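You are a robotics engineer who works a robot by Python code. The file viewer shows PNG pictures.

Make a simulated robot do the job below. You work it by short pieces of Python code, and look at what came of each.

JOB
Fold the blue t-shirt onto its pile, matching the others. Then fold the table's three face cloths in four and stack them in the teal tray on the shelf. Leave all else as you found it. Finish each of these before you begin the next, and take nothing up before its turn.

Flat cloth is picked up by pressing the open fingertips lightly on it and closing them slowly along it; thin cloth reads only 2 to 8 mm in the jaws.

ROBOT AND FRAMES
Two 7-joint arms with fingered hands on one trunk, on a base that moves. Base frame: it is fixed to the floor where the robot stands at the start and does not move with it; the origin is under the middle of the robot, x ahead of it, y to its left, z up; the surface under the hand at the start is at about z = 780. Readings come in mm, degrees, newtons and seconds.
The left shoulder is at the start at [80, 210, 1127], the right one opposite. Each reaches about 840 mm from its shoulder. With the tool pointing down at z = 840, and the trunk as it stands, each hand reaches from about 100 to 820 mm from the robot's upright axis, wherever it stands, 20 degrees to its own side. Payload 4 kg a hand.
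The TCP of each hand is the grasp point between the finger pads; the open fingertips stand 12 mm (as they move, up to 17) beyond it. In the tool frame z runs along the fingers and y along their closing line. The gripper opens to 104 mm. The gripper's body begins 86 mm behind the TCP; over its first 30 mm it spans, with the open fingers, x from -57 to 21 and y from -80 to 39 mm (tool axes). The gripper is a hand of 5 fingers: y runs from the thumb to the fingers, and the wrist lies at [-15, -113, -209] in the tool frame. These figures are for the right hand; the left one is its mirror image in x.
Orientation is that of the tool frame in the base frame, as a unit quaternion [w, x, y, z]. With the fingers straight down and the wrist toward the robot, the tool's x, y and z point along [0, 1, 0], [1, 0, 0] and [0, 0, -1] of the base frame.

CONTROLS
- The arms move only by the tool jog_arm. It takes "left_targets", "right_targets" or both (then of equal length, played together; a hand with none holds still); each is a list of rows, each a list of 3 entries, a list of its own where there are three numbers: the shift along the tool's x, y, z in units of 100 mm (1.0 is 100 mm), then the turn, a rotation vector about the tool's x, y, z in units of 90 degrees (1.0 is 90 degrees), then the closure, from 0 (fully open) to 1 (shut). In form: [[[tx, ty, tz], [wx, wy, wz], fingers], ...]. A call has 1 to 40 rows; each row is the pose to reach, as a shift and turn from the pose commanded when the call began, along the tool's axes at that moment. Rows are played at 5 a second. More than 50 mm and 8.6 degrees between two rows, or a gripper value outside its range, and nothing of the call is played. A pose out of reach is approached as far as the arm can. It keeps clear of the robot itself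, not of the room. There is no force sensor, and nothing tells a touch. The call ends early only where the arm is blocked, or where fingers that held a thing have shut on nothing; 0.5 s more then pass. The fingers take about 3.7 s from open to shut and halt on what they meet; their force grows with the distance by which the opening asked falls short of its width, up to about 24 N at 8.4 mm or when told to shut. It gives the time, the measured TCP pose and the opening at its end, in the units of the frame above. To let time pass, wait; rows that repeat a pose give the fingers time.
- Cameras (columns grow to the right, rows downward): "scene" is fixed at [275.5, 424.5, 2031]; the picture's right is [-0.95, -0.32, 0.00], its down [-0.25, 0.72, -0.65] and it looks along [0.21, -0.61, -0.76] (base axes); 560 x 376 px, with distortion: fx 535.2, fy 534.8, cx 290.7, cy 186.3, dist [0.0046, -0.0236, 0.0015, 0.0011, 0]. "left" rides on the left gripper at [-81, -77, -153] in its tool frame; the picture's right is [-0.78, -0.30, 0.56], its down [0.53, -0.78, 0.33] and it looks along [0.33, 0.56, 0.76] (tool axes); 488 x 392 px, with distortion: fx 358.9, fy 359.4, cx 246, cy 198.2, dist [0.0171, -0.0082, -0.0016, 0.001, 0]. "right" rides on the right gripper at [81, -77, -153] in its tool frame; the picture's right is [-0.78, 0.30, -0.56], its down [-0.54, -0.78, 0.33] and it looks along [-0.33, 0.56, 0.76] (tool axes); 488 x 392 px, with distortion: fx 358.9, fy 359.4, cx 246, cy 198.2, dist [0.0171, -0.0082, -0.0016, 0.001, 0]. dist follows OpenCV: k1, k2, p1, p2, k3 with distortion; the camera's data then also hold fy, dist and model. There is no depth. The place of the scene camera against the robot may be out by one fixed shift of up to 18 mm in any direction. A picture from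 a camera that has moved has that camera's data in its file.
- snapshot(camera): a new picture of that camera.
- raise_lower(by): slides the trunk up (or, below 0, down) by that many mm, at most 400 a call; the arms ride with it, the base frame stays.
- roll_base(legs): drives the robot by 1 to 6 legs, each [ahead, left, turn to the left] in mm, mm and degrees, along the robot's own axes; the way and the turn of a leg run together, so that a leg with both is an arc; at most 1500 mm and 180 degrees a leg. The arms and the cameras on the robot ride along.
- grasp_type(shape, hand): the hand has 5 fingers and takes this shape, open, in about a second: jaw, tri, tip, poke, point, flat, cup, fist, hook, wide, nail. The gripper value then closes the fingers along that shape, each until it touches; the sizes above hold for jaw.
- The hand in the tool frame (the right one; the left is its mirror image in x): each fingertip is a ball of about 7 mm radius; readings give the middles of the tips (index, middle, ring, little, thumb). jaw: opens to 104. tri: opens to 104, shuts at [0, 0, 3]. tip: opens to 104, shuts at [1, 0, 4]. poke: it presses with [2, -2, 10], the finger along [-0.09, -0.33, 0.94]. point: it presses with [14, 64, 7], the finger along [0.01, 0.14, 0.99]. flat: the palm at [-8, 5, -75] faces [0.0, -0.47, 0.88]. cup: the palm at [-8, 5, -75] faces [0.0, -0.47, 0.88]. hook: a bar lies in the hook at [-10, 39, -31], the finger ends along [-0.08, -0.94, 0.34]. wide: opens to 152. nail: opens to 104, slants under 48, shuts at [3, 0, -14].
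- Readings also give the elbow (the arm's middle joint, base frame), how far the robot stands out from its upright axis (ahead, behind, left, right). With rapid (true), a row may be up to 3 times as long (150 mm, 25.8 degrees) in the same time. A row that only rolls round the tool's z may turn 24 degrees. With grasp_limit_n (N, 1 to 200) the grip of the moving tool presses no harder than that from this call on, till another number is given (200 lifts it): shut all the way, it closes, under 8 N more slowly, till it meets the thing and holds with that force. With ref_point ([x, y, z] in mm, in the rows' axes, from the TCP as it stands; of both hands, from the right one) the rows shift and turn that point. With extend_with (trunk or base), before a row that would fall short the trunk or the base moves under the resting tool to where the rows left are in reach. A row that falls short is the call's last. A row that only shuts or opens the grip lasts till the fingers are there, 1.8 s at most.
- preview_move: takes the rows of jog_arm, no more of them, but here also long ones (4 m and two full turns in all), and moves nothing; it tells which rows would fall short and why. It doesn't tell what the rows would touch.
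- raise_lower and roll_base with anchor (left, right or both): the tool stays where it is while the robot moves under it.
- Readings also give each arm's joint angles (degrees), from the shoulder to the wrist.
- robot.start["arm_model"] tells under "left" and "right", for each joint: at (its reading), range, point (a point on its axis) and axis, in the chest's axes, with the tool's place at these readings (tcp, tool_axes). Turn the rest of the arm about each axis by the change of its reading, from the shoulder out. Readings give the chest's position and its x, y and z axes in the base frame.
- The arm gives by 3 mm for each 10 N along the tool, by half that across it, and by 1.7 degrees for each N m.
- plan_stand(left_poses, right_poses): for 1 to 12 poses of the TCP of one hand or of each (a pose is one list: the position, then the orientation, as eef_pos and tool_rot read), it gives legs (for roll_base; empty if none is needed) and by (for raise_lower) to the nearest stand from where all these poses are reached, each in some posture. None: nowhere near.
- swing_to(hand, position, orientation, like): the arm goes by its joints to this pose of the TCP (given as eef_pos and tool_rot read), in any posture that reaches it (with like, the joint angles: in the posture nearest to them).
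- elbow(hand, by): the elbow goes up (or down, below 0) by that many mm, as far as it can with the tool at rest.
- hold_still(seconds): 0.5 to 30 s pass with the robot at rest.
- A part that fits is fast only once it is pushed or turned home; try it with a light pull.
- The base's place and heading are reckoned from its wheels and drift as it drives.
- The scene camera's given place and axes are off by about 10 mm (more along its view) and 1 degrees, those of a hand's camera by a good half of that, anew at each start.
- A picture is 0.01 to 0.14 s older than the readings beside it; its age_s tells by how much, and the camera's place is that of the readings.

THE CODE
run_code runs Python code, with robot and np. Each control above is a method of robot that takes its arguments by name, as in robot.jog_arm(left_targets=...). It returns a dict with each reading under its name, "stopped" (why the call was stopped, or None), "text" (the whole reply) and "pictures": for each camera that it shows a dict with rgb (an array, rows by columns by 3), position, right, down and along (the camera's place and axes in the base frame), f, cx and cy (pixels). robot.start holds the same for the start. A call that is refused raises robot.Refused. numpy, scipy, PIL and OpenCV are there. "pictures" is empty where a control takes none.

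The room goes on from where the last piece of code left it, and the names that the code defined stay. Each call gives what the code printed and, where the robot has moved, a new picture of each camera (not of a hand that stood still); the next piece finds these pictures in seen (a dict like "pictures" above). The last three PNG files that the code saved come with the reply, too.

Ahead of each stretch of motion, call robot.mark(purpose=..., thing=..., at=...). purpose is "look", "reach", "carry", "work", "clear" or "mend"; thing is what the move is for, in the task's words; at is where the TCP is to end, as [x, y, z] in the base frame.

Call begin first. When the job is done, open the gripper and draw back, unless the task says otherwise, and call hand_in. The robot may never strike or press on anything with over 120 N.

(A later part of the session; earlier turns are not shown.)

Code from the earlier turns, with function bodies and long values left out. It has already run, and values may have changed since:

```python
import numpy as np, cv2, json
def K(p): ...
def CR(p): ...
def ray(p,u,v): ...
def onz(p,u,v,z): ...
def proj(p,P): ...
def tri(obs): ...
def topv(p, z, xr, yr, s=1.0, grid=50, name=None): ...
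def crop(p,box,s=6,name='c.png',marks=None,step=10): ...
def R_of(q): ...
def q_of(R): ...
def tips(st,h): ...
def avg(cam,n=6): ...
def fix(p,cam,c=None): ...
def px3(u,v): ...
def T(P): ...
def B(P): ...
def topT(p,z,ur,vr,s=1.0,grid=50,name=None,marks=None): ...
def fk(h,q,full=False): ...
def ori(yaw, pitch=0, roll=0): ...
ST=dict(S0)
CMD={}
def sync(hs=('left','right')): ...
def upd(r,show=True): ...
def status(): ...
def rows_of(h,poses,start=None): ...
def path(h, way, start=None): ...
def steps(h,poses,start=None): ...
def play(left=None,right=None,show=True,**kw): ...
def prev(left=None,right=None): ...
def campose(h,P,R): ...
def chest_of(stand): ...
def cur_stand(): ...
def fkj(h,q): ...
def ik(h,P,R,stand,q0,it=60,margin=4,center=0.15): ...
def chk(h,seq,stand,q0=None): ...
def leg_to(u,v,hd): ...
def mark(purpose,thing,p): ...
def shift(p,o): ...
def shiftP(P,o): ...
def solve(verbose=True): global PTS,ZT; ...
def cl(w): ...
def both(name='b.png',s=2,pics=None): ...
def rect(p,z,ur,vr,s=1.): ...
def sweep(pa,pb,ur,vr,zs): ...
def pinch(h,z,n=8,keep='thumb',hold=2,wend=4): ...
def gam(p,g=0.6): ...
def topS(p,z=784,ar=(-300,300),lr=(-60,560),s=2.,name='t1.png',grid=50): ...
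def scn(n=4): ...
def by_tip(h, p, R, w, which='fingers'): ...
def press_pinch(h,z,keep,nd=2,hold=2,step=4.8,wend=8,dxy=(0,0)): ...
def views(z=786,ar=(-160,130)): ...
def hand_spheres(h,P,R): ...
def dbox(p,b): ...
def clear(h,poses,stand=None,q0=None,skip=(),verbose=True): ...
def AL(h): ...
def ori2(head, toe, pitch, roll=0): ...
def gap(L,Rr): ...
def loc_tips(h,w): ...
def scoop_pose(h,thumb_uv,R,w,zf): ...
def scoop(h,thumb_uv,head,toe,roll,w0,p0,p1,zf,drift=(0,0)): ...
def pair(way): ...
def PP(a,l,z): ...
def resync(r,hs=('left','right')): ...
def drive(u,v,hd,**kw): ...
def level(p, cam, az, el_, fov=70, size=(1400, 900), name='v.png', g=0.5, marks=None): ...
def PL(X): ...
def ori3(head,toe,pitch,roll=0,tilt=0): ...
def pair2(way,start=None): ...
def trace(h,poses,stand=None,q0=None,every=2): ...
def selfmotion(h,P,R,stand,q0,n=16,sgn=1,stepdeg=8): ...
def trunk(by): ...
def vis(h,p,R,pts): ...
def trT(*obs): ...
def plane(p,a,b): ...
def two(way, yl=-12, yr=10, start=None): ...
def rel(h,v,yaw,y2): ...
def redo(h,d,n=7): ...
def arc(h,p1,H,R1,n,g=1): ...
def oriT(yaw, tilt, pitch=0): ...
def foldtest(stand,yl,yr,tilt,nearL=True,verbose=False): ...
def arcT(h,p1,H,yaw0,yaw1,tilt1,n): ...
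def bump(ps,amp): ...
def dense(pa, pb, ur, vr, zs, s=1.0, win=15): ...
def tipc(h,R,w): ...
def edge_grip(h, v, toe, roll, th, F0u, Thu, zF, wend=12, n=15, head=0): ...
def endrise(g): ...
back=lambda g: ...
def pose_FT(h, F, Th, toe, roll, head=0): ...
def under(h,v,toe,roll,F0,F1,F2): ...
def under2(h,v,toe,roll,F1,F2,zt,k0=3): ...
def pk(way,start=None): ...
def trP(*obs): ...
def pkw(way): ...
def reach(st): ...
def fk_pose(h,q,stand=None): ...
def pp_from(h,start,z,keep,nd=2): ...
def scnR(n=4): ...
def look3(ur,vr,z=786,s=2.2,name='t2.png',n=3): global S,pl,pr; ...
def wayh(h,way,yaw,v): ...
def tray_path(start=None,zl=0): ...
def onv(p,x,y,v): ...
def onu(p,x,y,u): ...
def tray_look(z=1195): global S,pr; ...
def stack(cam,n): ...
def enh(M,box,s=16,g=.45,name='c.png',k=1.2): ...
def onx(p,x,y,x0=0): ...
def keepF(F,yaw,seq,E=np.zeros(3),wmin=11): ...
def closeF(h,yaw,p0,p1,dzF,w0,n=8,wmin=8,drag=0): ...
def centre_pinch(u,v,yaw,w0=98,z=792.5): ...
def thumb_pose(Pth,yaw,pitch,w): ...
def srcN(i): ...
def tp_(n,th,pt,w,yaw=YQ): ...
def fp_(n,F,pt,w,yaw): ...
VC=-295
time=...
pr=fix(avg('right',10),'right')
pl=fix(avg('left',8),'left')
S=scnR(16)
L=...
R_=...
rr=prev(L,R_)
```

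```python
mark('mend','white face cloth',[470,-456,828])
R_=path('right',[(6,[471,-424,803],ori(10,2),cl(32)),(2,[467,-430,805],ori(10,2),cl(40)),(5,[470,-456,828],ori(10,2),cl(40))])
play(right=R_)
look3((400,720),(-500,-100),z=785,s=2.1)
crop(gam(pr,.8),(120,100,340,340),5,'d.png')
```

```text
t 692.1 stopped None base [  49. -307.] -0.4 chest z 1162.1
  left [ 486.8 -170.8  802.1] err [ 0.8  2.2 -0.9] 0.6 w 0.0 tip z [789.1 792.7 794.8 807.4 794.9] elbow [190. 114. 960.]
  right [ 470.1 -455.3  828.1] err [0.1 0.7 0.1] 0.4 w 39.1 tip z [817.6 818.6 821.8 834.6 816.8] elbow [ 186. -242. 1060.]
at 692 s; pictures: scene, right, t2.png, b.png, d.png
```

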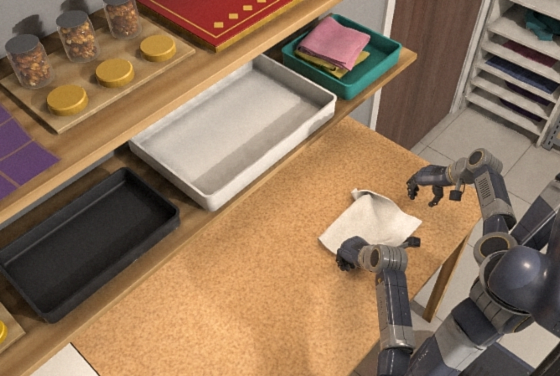

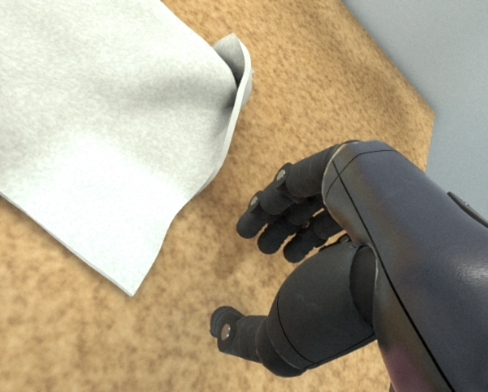

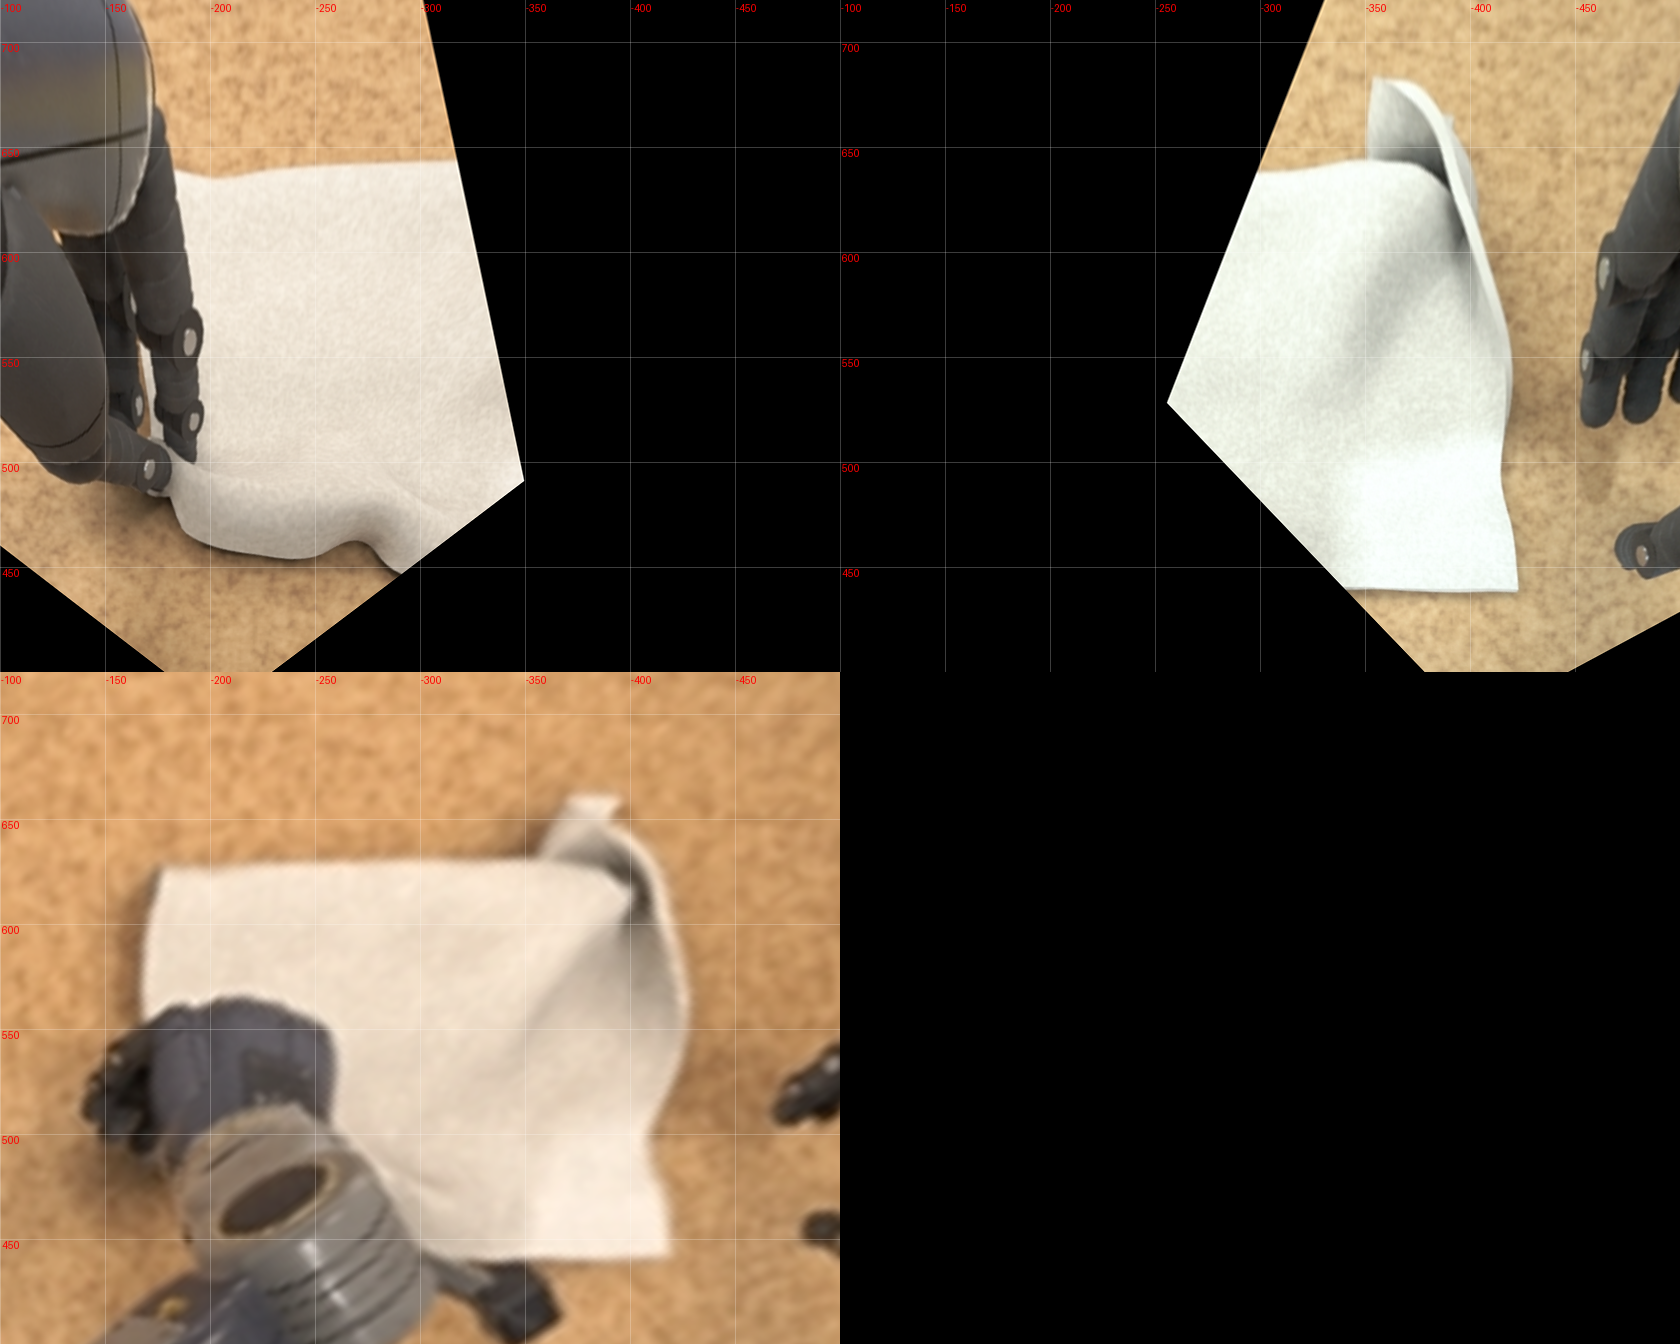

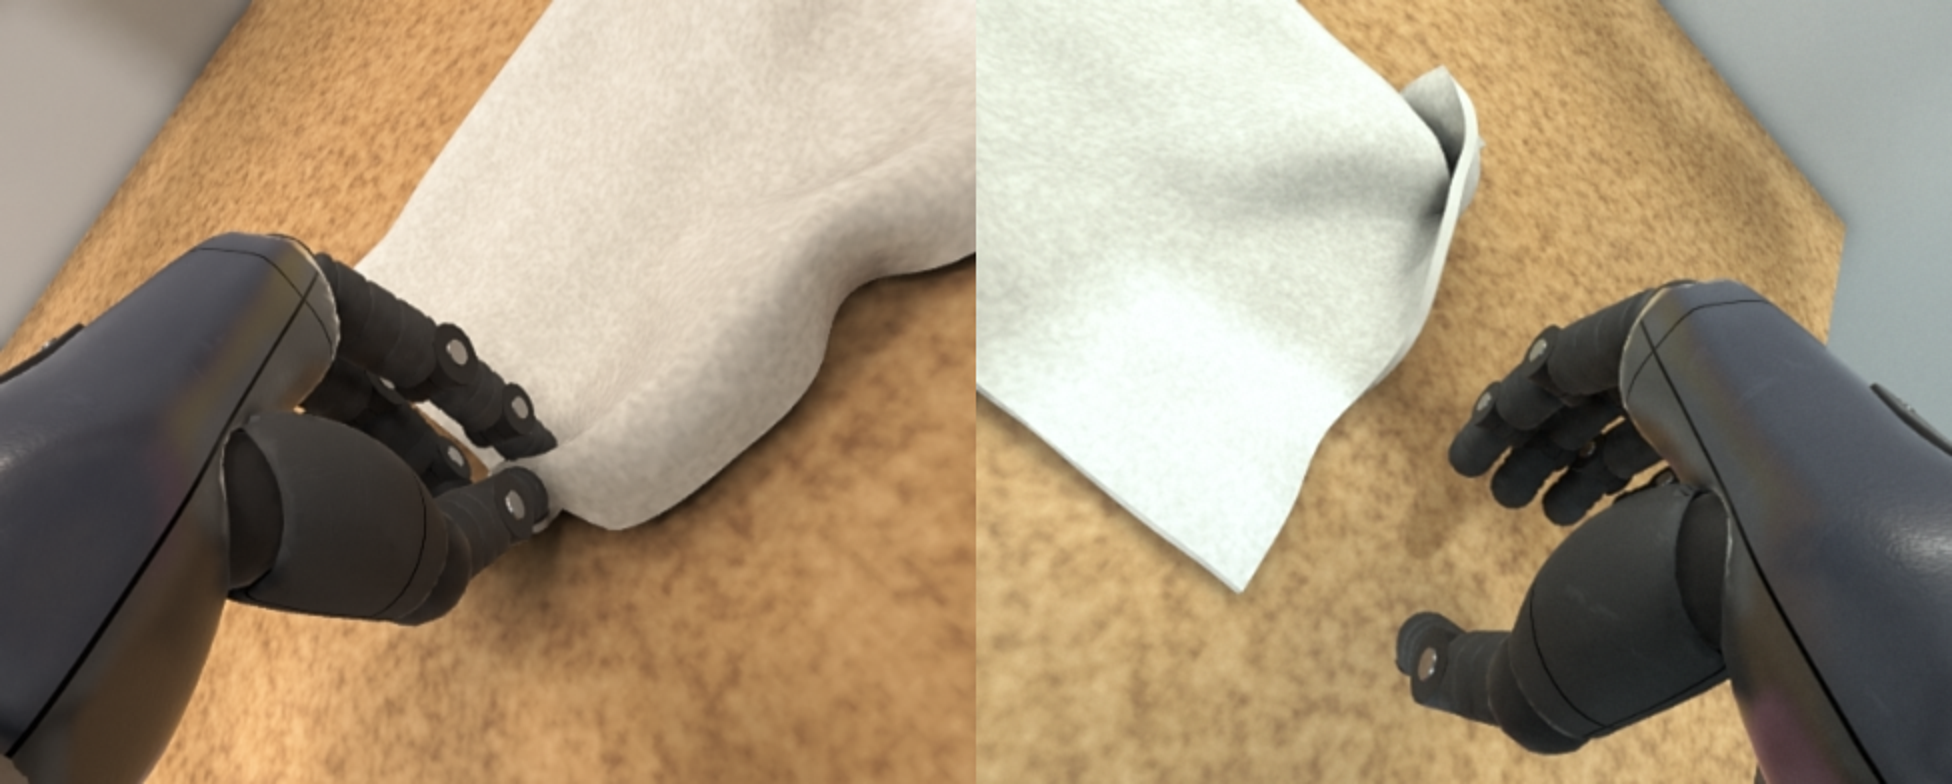

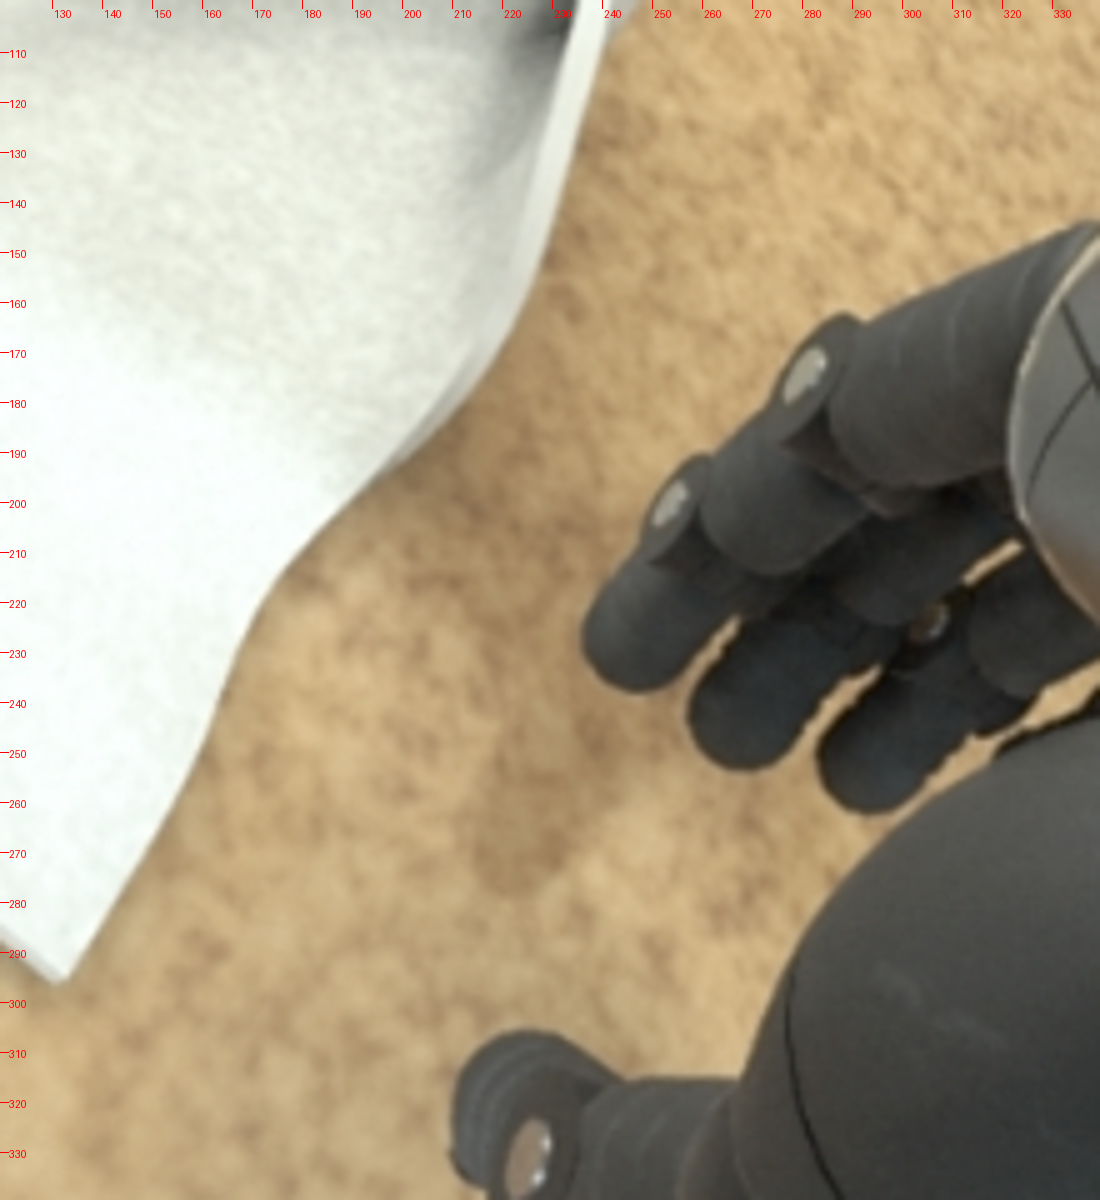

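```python
mark('mend','white face cloth',[470,-456,828])
r=robot.elbow(hand='right',by=-260); upd(r,False); status(); print(ST['right_joint angles'])
stand=cur_stand(); q0=np.array(ST['right_joint angles'])
Ph=B([470,-412,835]); Rh_=ori(14,2)
c,Rc_=chest_of(stand)
for seed in ([70,35,-85,115,25,-80,20],[45,15,-55,120,10,-85,20],[25,10,-35,120,0,-85,10]):
    qg,e,pts=ik('right',Ph,Rh_,stand,seed,center=0); print(qg.round(),round(e,2),pts[3].round())
    for t in np.linspace(0,1,7):
        q=q0+(qg-q0)*t; p_,r_,pts,J=fkj('right',q); Pw=Rc_@p_+c; Rw=Rc_@r_
        print('  ',round(t,2),T(Pw).round(),T(pts@Rc_.T+c)[3].round(),gap([(CMD['left'][0],CMD['left'][1],1)],[(Pw,Rw,1)])[0])
```

```text
t 694.3 stopped None base [  49. -307.] -0.4 chest z 1163.6
  left [ 486.8 -171.5  802.4] err [ 0.8  1.5 -0.6] 0.4 w 0.0 tip z [789.3 793.  795.2 807.8 795.2] elbow [189. 115. 961.]
  right [ 470.4 -455.1  828. ] err [0.4 0.9 0. ] 0.4 w 39.4 tip z [818.6 817.6 821.7 834.5 816.7] elbow [ 102. -483.  866.]
[-98.0, 7.0, 94.5, 120.8, -1.1, -81.1, -9.7]
[ 61.  28. -92. 119.  12. -81.  28.] 0.0 [ 176. -651.  899.]
   0.0 [ 470. -454.  830.] [ 102. -483.  866.] 107
   0.17 [ 490. -399.  867.] [ 124. -469.  867.] 91
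   0.33 [ 514. -364.  916.] [ 159. -471.  869.] 100
   0.5 [ 530. -349.  952.] [ 193. -496.  872.] 113
   0.67 [ 533. -352.  955.] [ 215. -541.  878.] 109
   0.83 [ 518. -374.  912.] [ 211. -598.  887.] 87
   1.0 [ 470. -412.  835.] [ 176. -651.  899.] 74
[ 45.   6. -63. 119.   2. -83.   6.] 0.0 [ 130. -547.  865.]
   0.0 [ 470. -454.  830.] [ 102. -483.  866.] 107
   0.17 [ 483. -438.  847.] [ 117. -486.  865.] 100
   0.33 [ 493. -429.  860.] [ 129. -494.  864.] 97
   0.5 [ 497. -423.  865.] [ 138. -507.  864.] 93
   0.67 [ 494. -420.  862.] [ 141. -521.  864.] 88
   0.83 [ 485. -417.  851.] [ 138. -536.  864.] 82
   1.0 [ 470. -412.  835.] [ 130. -547.  865.] 74
[ 23.   4. -39. 119.   0. -83.   3.] 0.0 [ 125. -531.  864.]
   0.0 [ 470. -454.  830.] [ 102. -483.  866.] 107
   0.17 [ 481. -443.  843.] [ 114. -487.  865.] 101
   0.33 [ 487. -435.  852.] [ 123. -495.  864.] 97
   0.5 [ 490. -430.  855.] [ 129. -505.  864.] 93
   0.67 [ 487. -425.  852.] [ 131. -515.  863.] 88
   0.83 [ 480. -419.  845.] [ 129. -524.  864.] 82
   1.0 [ 470. -412.  835.] [ 125. -531.  864.] 74
at 694 s; pictures: scene
```

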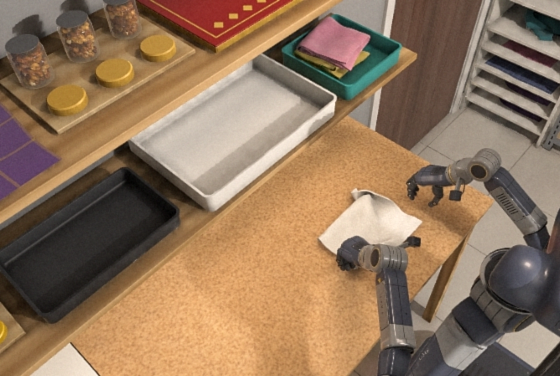

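```python
Ph=B([470,-406,835]); Rh_=ori(14,2)
qg,e,pts=ik('right',Ph,Rh_,stand,[58,14,-78,119,6,-82,14],center=0); print(qg.round(),e,pts[3].round())
for t in np.linspace(0,1,7):
    q=q0+(qg-q0)*t; p_,r_,pts,J=fkj('right',q); Pw=Rc_@p_+c; Rw=Rc_@r_
    print('  ',round(t,2),T(Pw).round(),gap([(CMD['left'][0],CMD['left'][1],1)],[(Pw,Rw,1)])[0])
mark('mend','white face cloth',[470,-406,835])
r=robot.swing_to(hand='right',position=[float(x) for x in Ph],orientation=[float(x) for x in q_of(Rh_)],like=[float(x) for x in qg])
CMD['right']=(Ph,Rh_); upd(r,False); status(); print(ST['right_joint angles'])
look3((400,600),(-460,-260),z=785,s=4)
```

```text
[ 56.  13. -80. 119.   4. -83.  15.] 9.951726558722115e-09 [ 147. -584.  871.]
   0.0 [ 470. -454.  830.] 107
   0.17 [ 486. -424.  853.] 96
   0.33 [ 500. -405.  877.] 92
   0.5 [ 510. -395.  891.] 91
   0.67 [ 510. -394.  890.] 87
   0.83 [ 498. -399.  871.] 77
   1.0 [ 470. -406.  835.] 69
t 699.6 stopped None base [  49. -307.] -0.4 chest z 1163.2
  left [ 486.8 -171.2  802.3] err [ 0.8  1.8 -0.7] 0.4 w 0.0 tip z [789.2 792.9 795.1 807.7 795.1] elbow [189. 115. 960.]
  right [ 469.8 -406.1  834.4] err [-0.2 -0.1 -0.6] 0.2 w 39.4 tip z [824.8 823.8 827.9 840.6 823.3] elbow [ 143. -578.  869.]
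[54.7, 12.0, -78.2, 119.3, 3.8, -83.2, 13.7]
at 700 s; pictures: scene, right, t2.png, b.png
```

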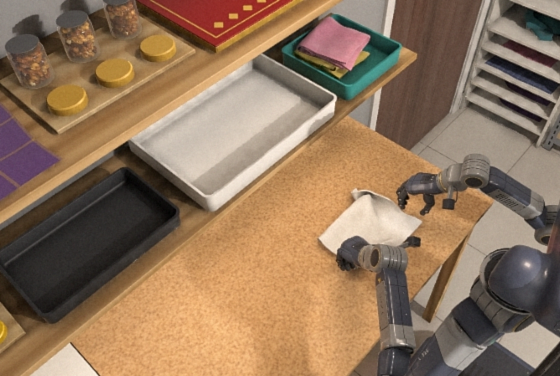

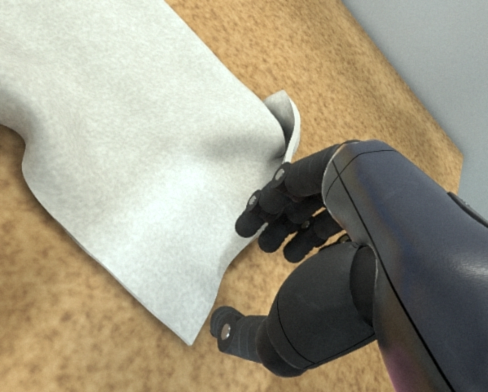

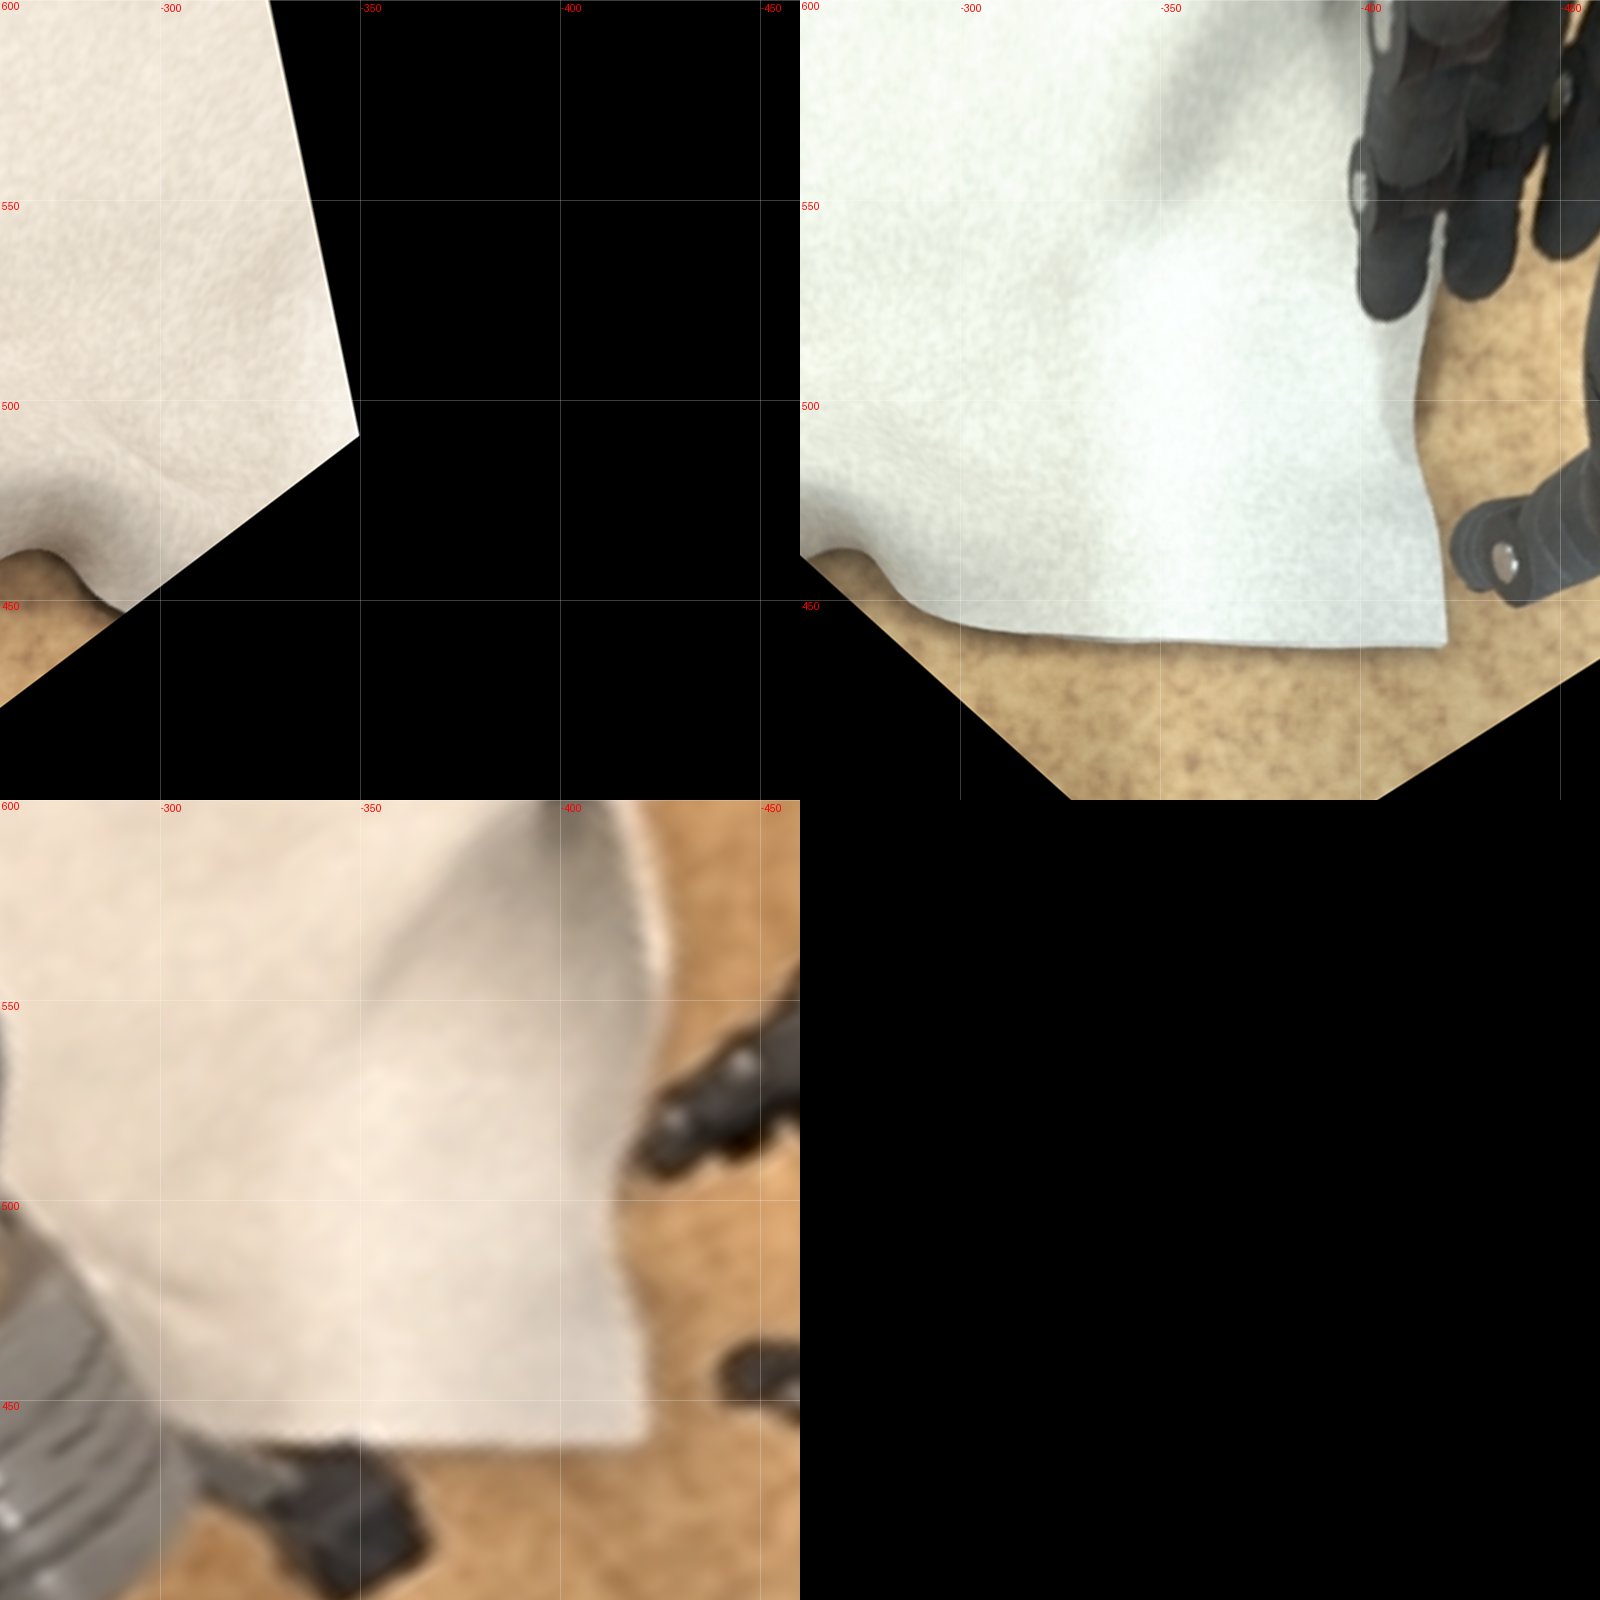

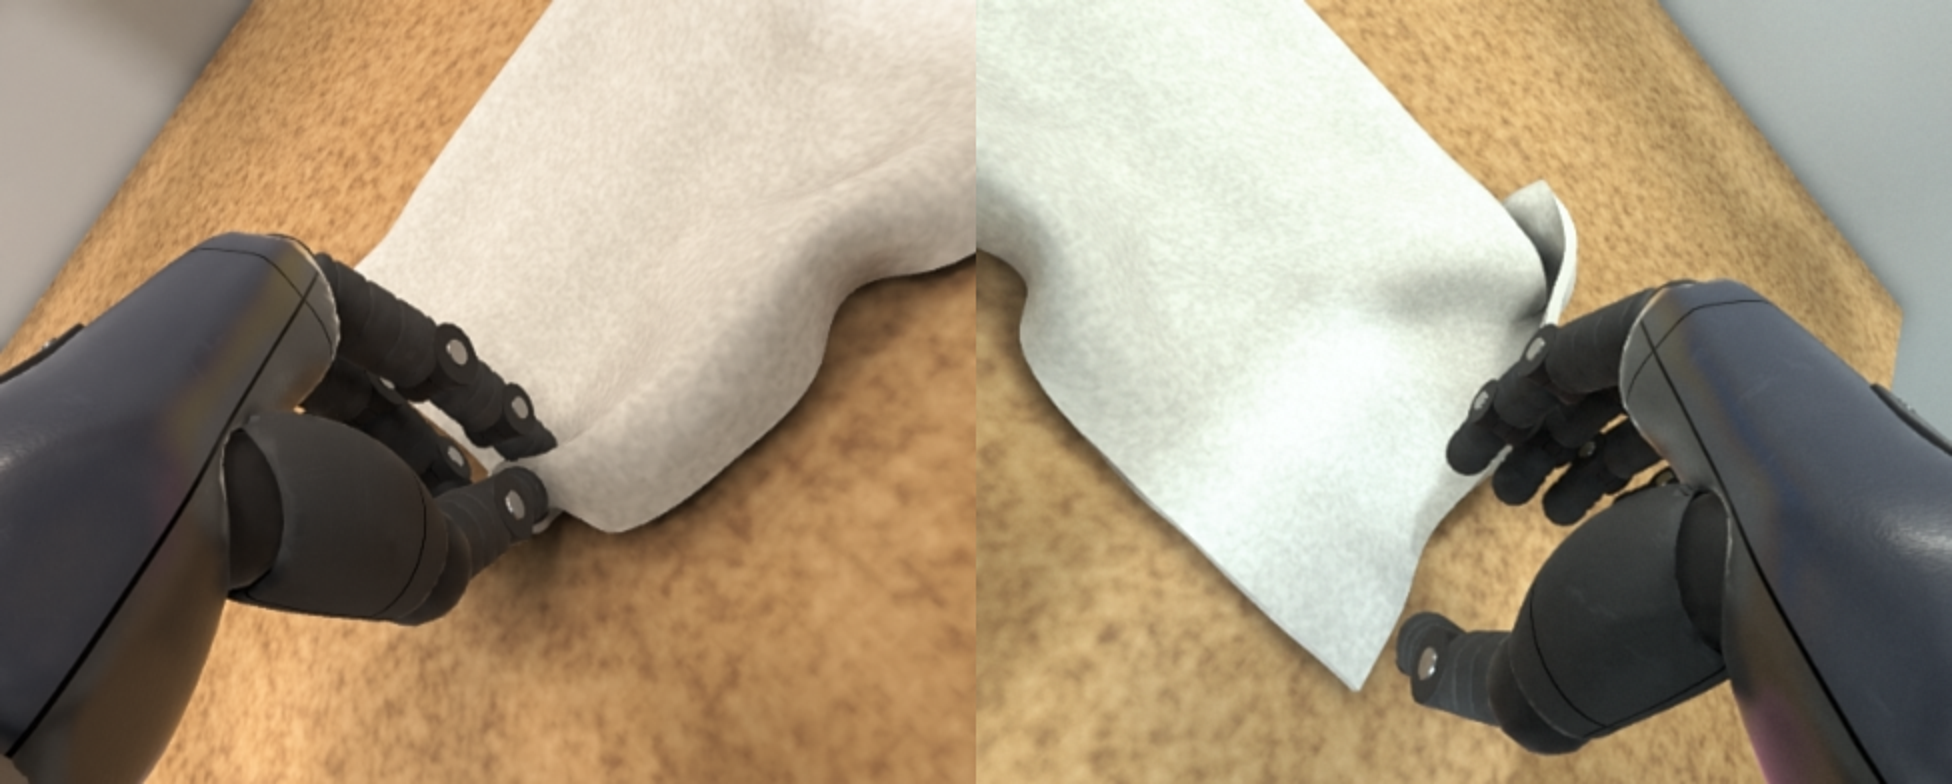

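```python
R_=path('right',[(3,[471,-398,803],ori(13,2),cl(38))])
R_=R_+pp_from('right',R_[-1],791.5,'mid')
print(gap([(CMD['left'][0],CMD['left'][1],1)],R_))
mark('mend','white face cloth',[471,-398,791.5])
play(right=R_)
look3((400,600),(-460,-260),z=785,s=4)
crop(gam(pr,.7),(170,200,300,330),8,'d.png')
```

```text
(54, 2, 10, 10)
t 703.9 stopped None base [  49. -307.] -0.3 chest z 1163.2
  left [ 486.6 -170.8  802.3] err [ 0.6  2.2 -0.7] 0.5 w 0.0 tip z [789.2 792.9 795.1 807.7 795.1] elbow [190. 114. 960.]
  right [ 471.2 -397.2  793.2] err [0.2 0.8 1.7] 0.2 w 7.3 tip z [782.5 783.2 786.  798.  785.6] elbow [  91. -497.  865.]
at 704 s; pictures: scene, right, t2.png, b.png, d.png
```

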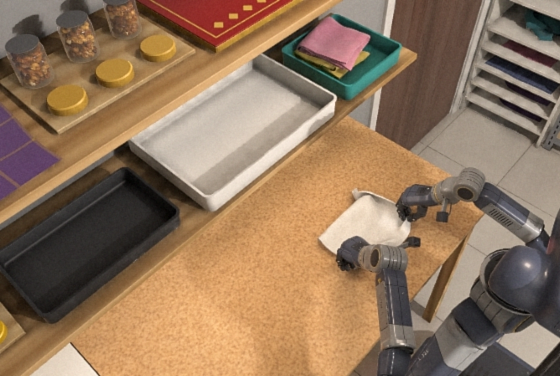

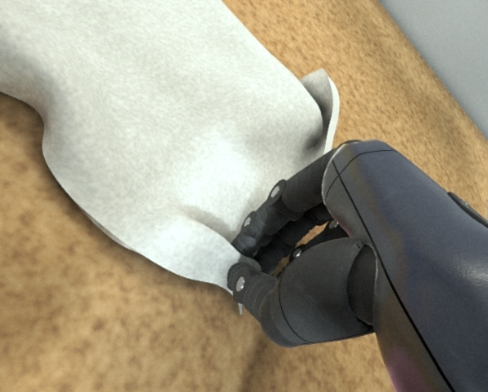

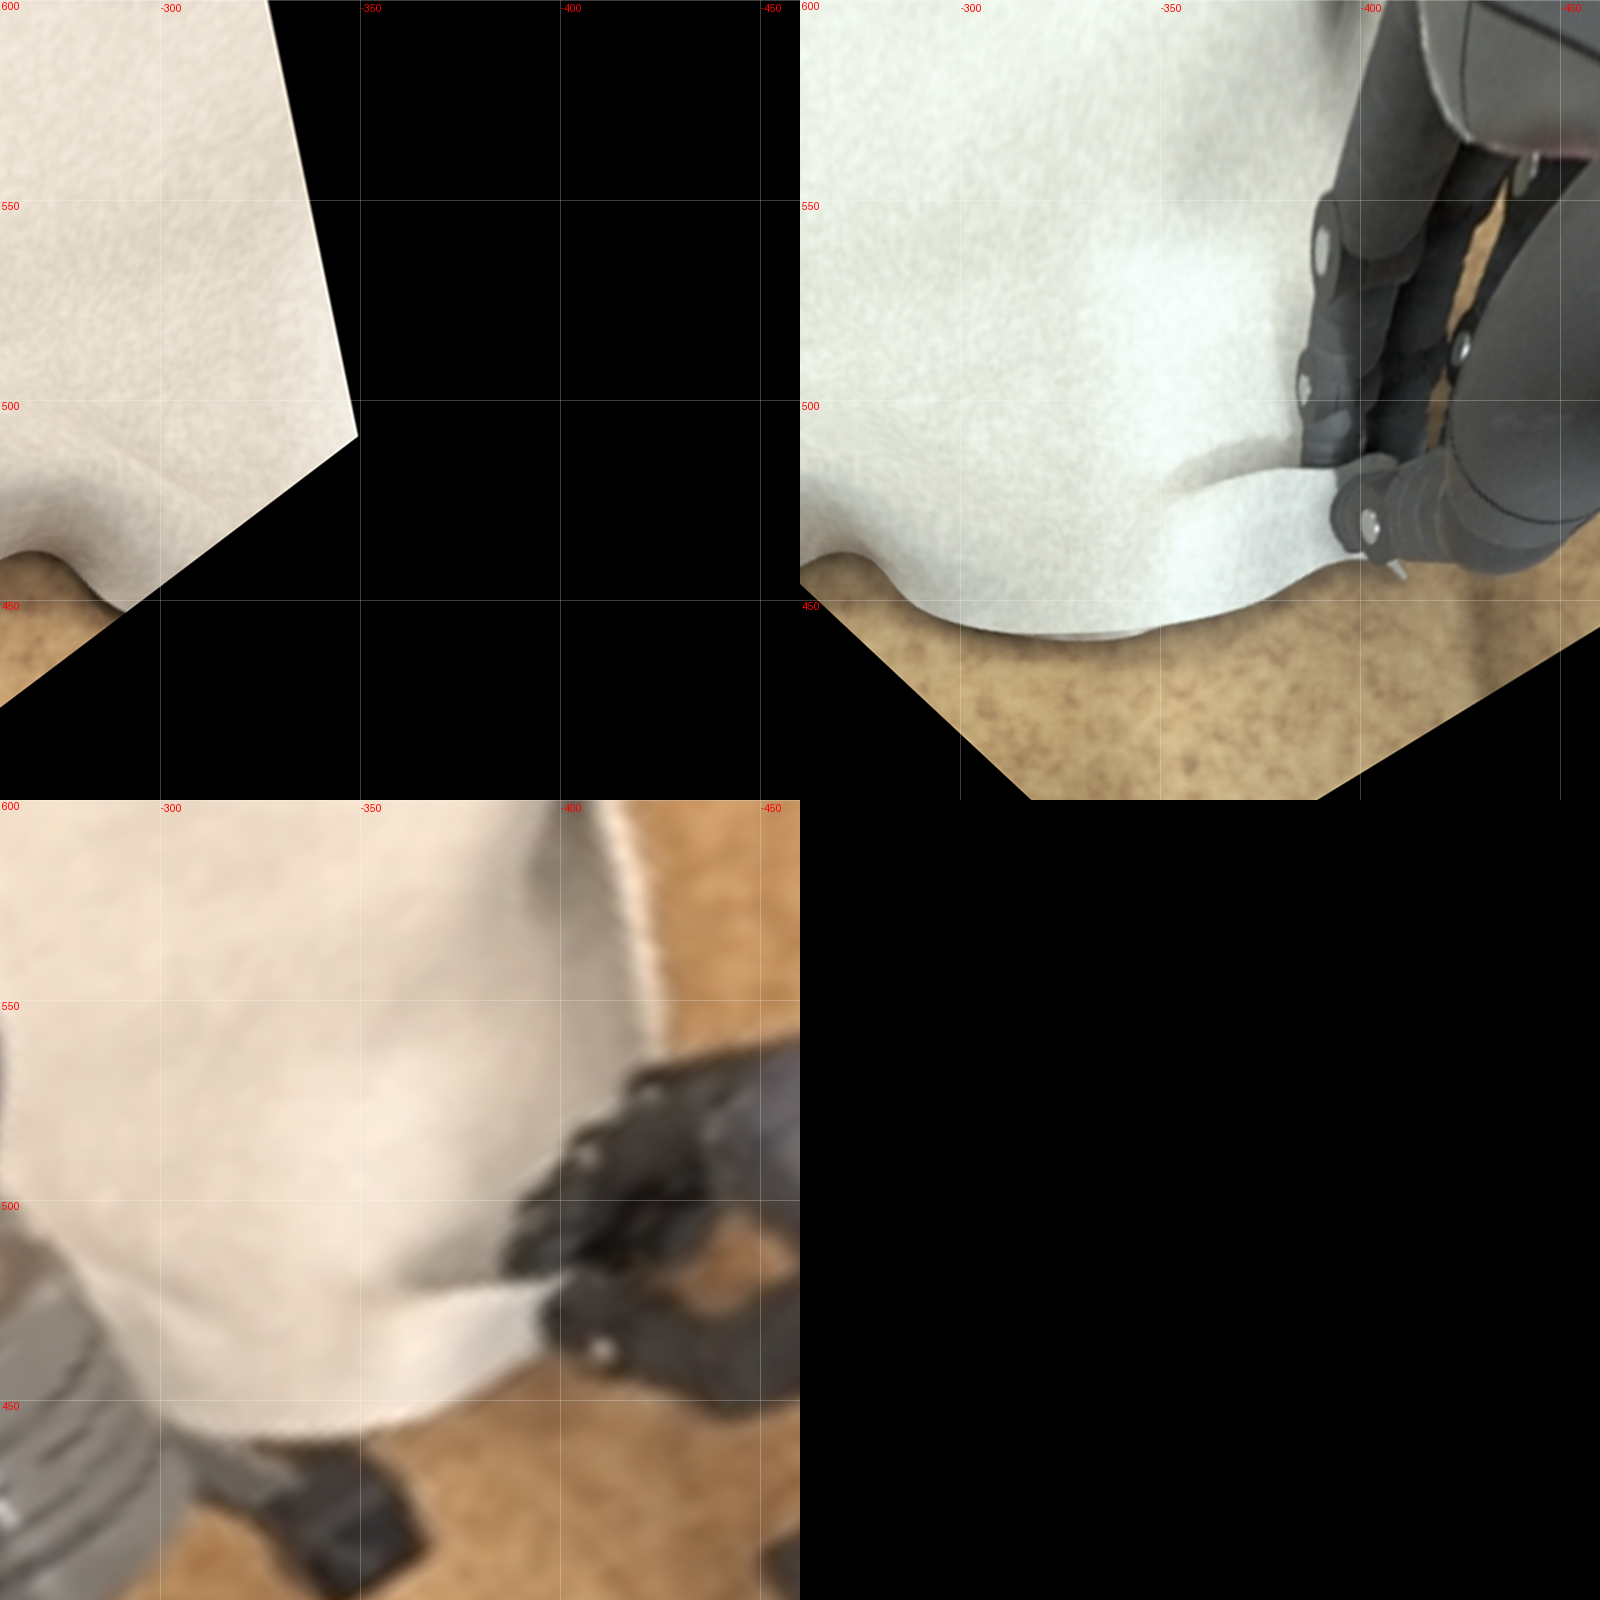

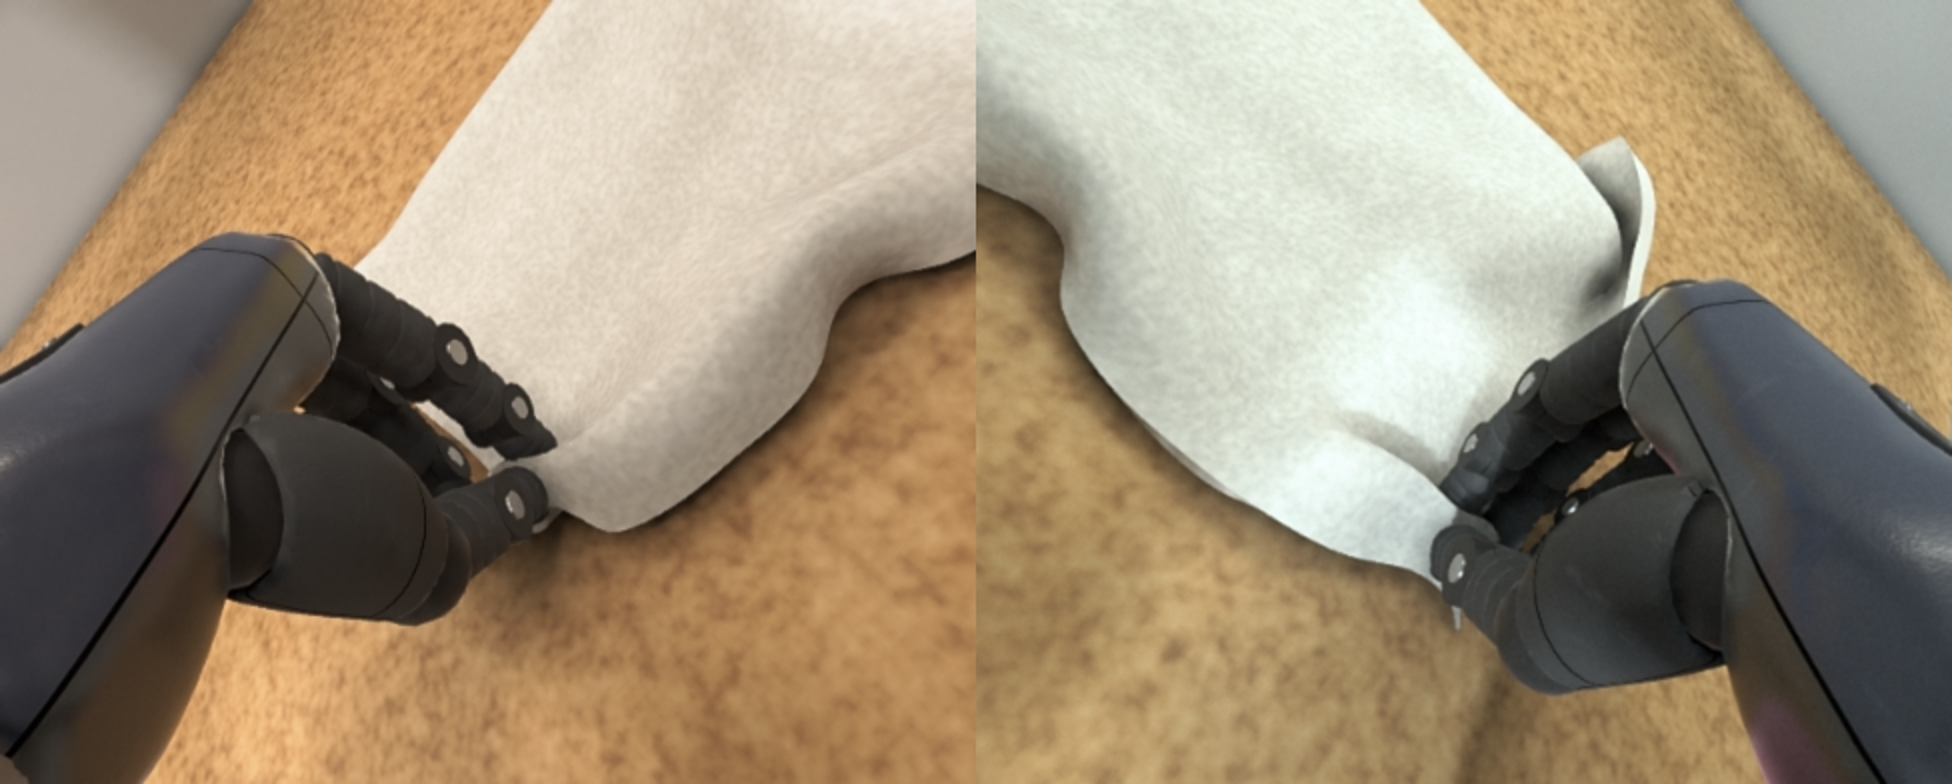

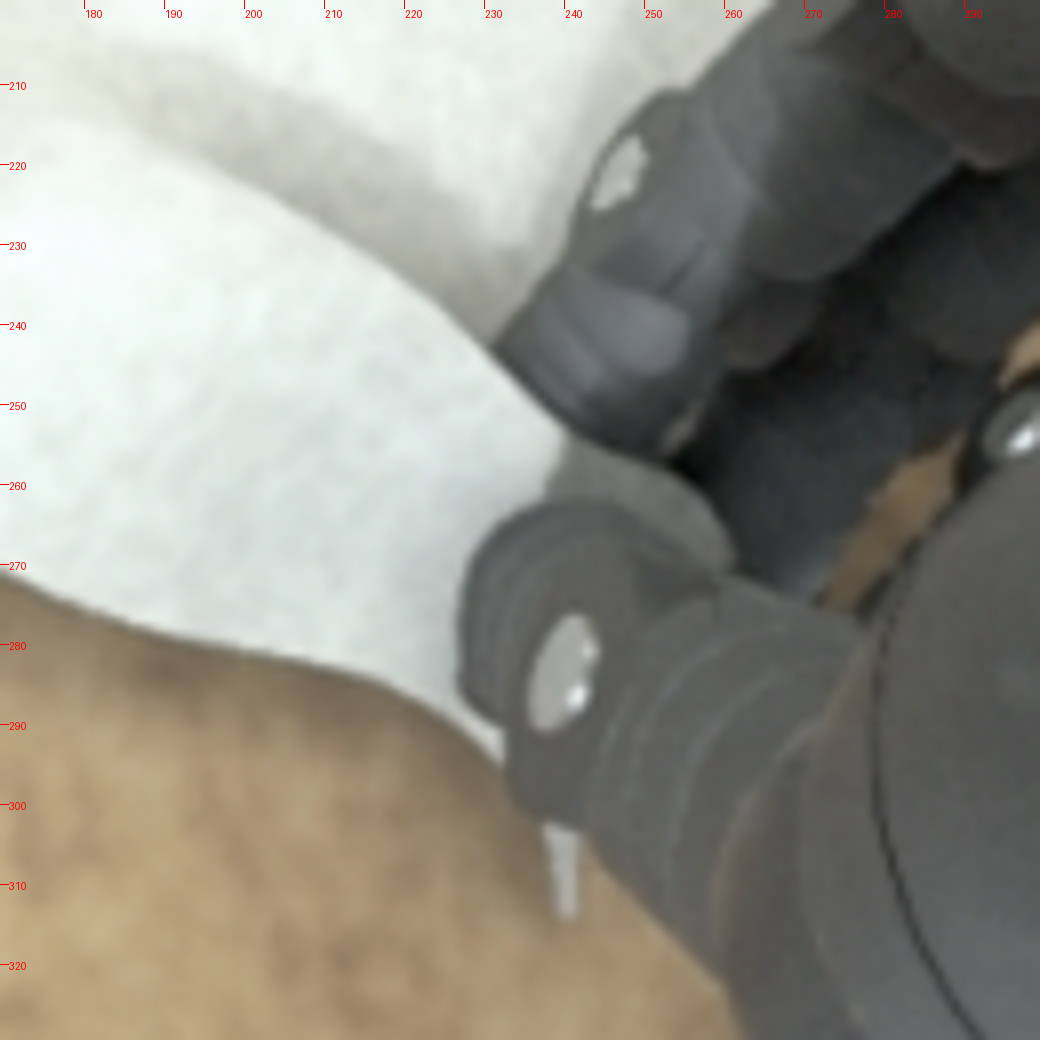

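```python
L=path('left',[(4,[480,-173,845],ori(-21,2),1),(5,[470,VC+121,965],ori(-26,5),1),(5,[462,VC+121,1072],ori(-32,8),1)])
R_=path('right',[(4,[474,-408,842],ori(15,3),1),(5,[469,VC-119,964],ori(17,5),1),(5,[462,VC-120,1072],ori(16,8),1)])
print(steps('left',L),steps('right',R_),gap(L,R_)); clear('left',L); clear('right',R_)
rr=prev(L,R_)
if 'every row' in rr['text'] and gap(L,R_)[0]>=10:
    mark('mend','white face cloth',[462,VC,1072])
    play(L,R_); print(ST['right_joint angles'],ST['left_joint angles'])
    time.sleep(2)
    pl=fix(avg('left',3),'left'); pr=fix(avg('right',3),'right'); S=scnR(6)
    both('b.png',2,{'left':pl,'right':pr}); crop(gam(S,.9),(310,110,490,290),6,'c.png')
```

```text
(np.float64(28.4), np.float64(1.3)) (np.float64(28.7), np.float64(0.6)) (58, 0, 10, 10)
left ik err 0.0 {'table': (38, 0, 0)} q [ 61.  88. -61. 125.  81. -76.  32.]
right ik err 0.2 {'table': (27, 0, 0)} q [ 50.  97. -65. 127.  71. -84.  61.]
every row is in reach
left fingertips at the last pose, as now bent (base frame): [[358.0, -353.0, 1067.0], [372.0, -330.0, 1069.0], [384.0, -320.0, 1071.0], [396.0, -310.0, 1083.0], [356.0, -339.0, 1071.0]]
right fingertips at the last pose, as now bent (base frame): [[280.0, -557.0, 1070.0], [276.0, -572.0, 1070.0], [272.0, -589.0, 1073.0], [270.0, -604.0, 1085.0], [264.0, -559.0, 1071.0]]
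t 707.8 stopped None base [  49. -307.] -0.4 chest z 1163.0
  left [ 461.8 -171.3 1071.1] err [-0.2  2.7 -0.9] 0.7 w 0.0 tip z [1059.5 1061.9 1063.9 1076.5 1064. ] elbow [ 278.  153. 1090.]
  right [ 462.2 -414.9 1071.7] err [ 0.2  0.1 -0.3] 0.3 w 1.6 tip z [1062.  1061.9 1065.7 1077.  1063.1] elbow [ 352. -685. 1056.]
[32.9, 71.7, -47.4, 127.3, 53.9, -111.4, 47.8] [56.8, 78.2, -54.1, 125.5, 76.4, -87.5, 29.9]
at 710 s; pictures: scene, right, left, b.png, c.png
```

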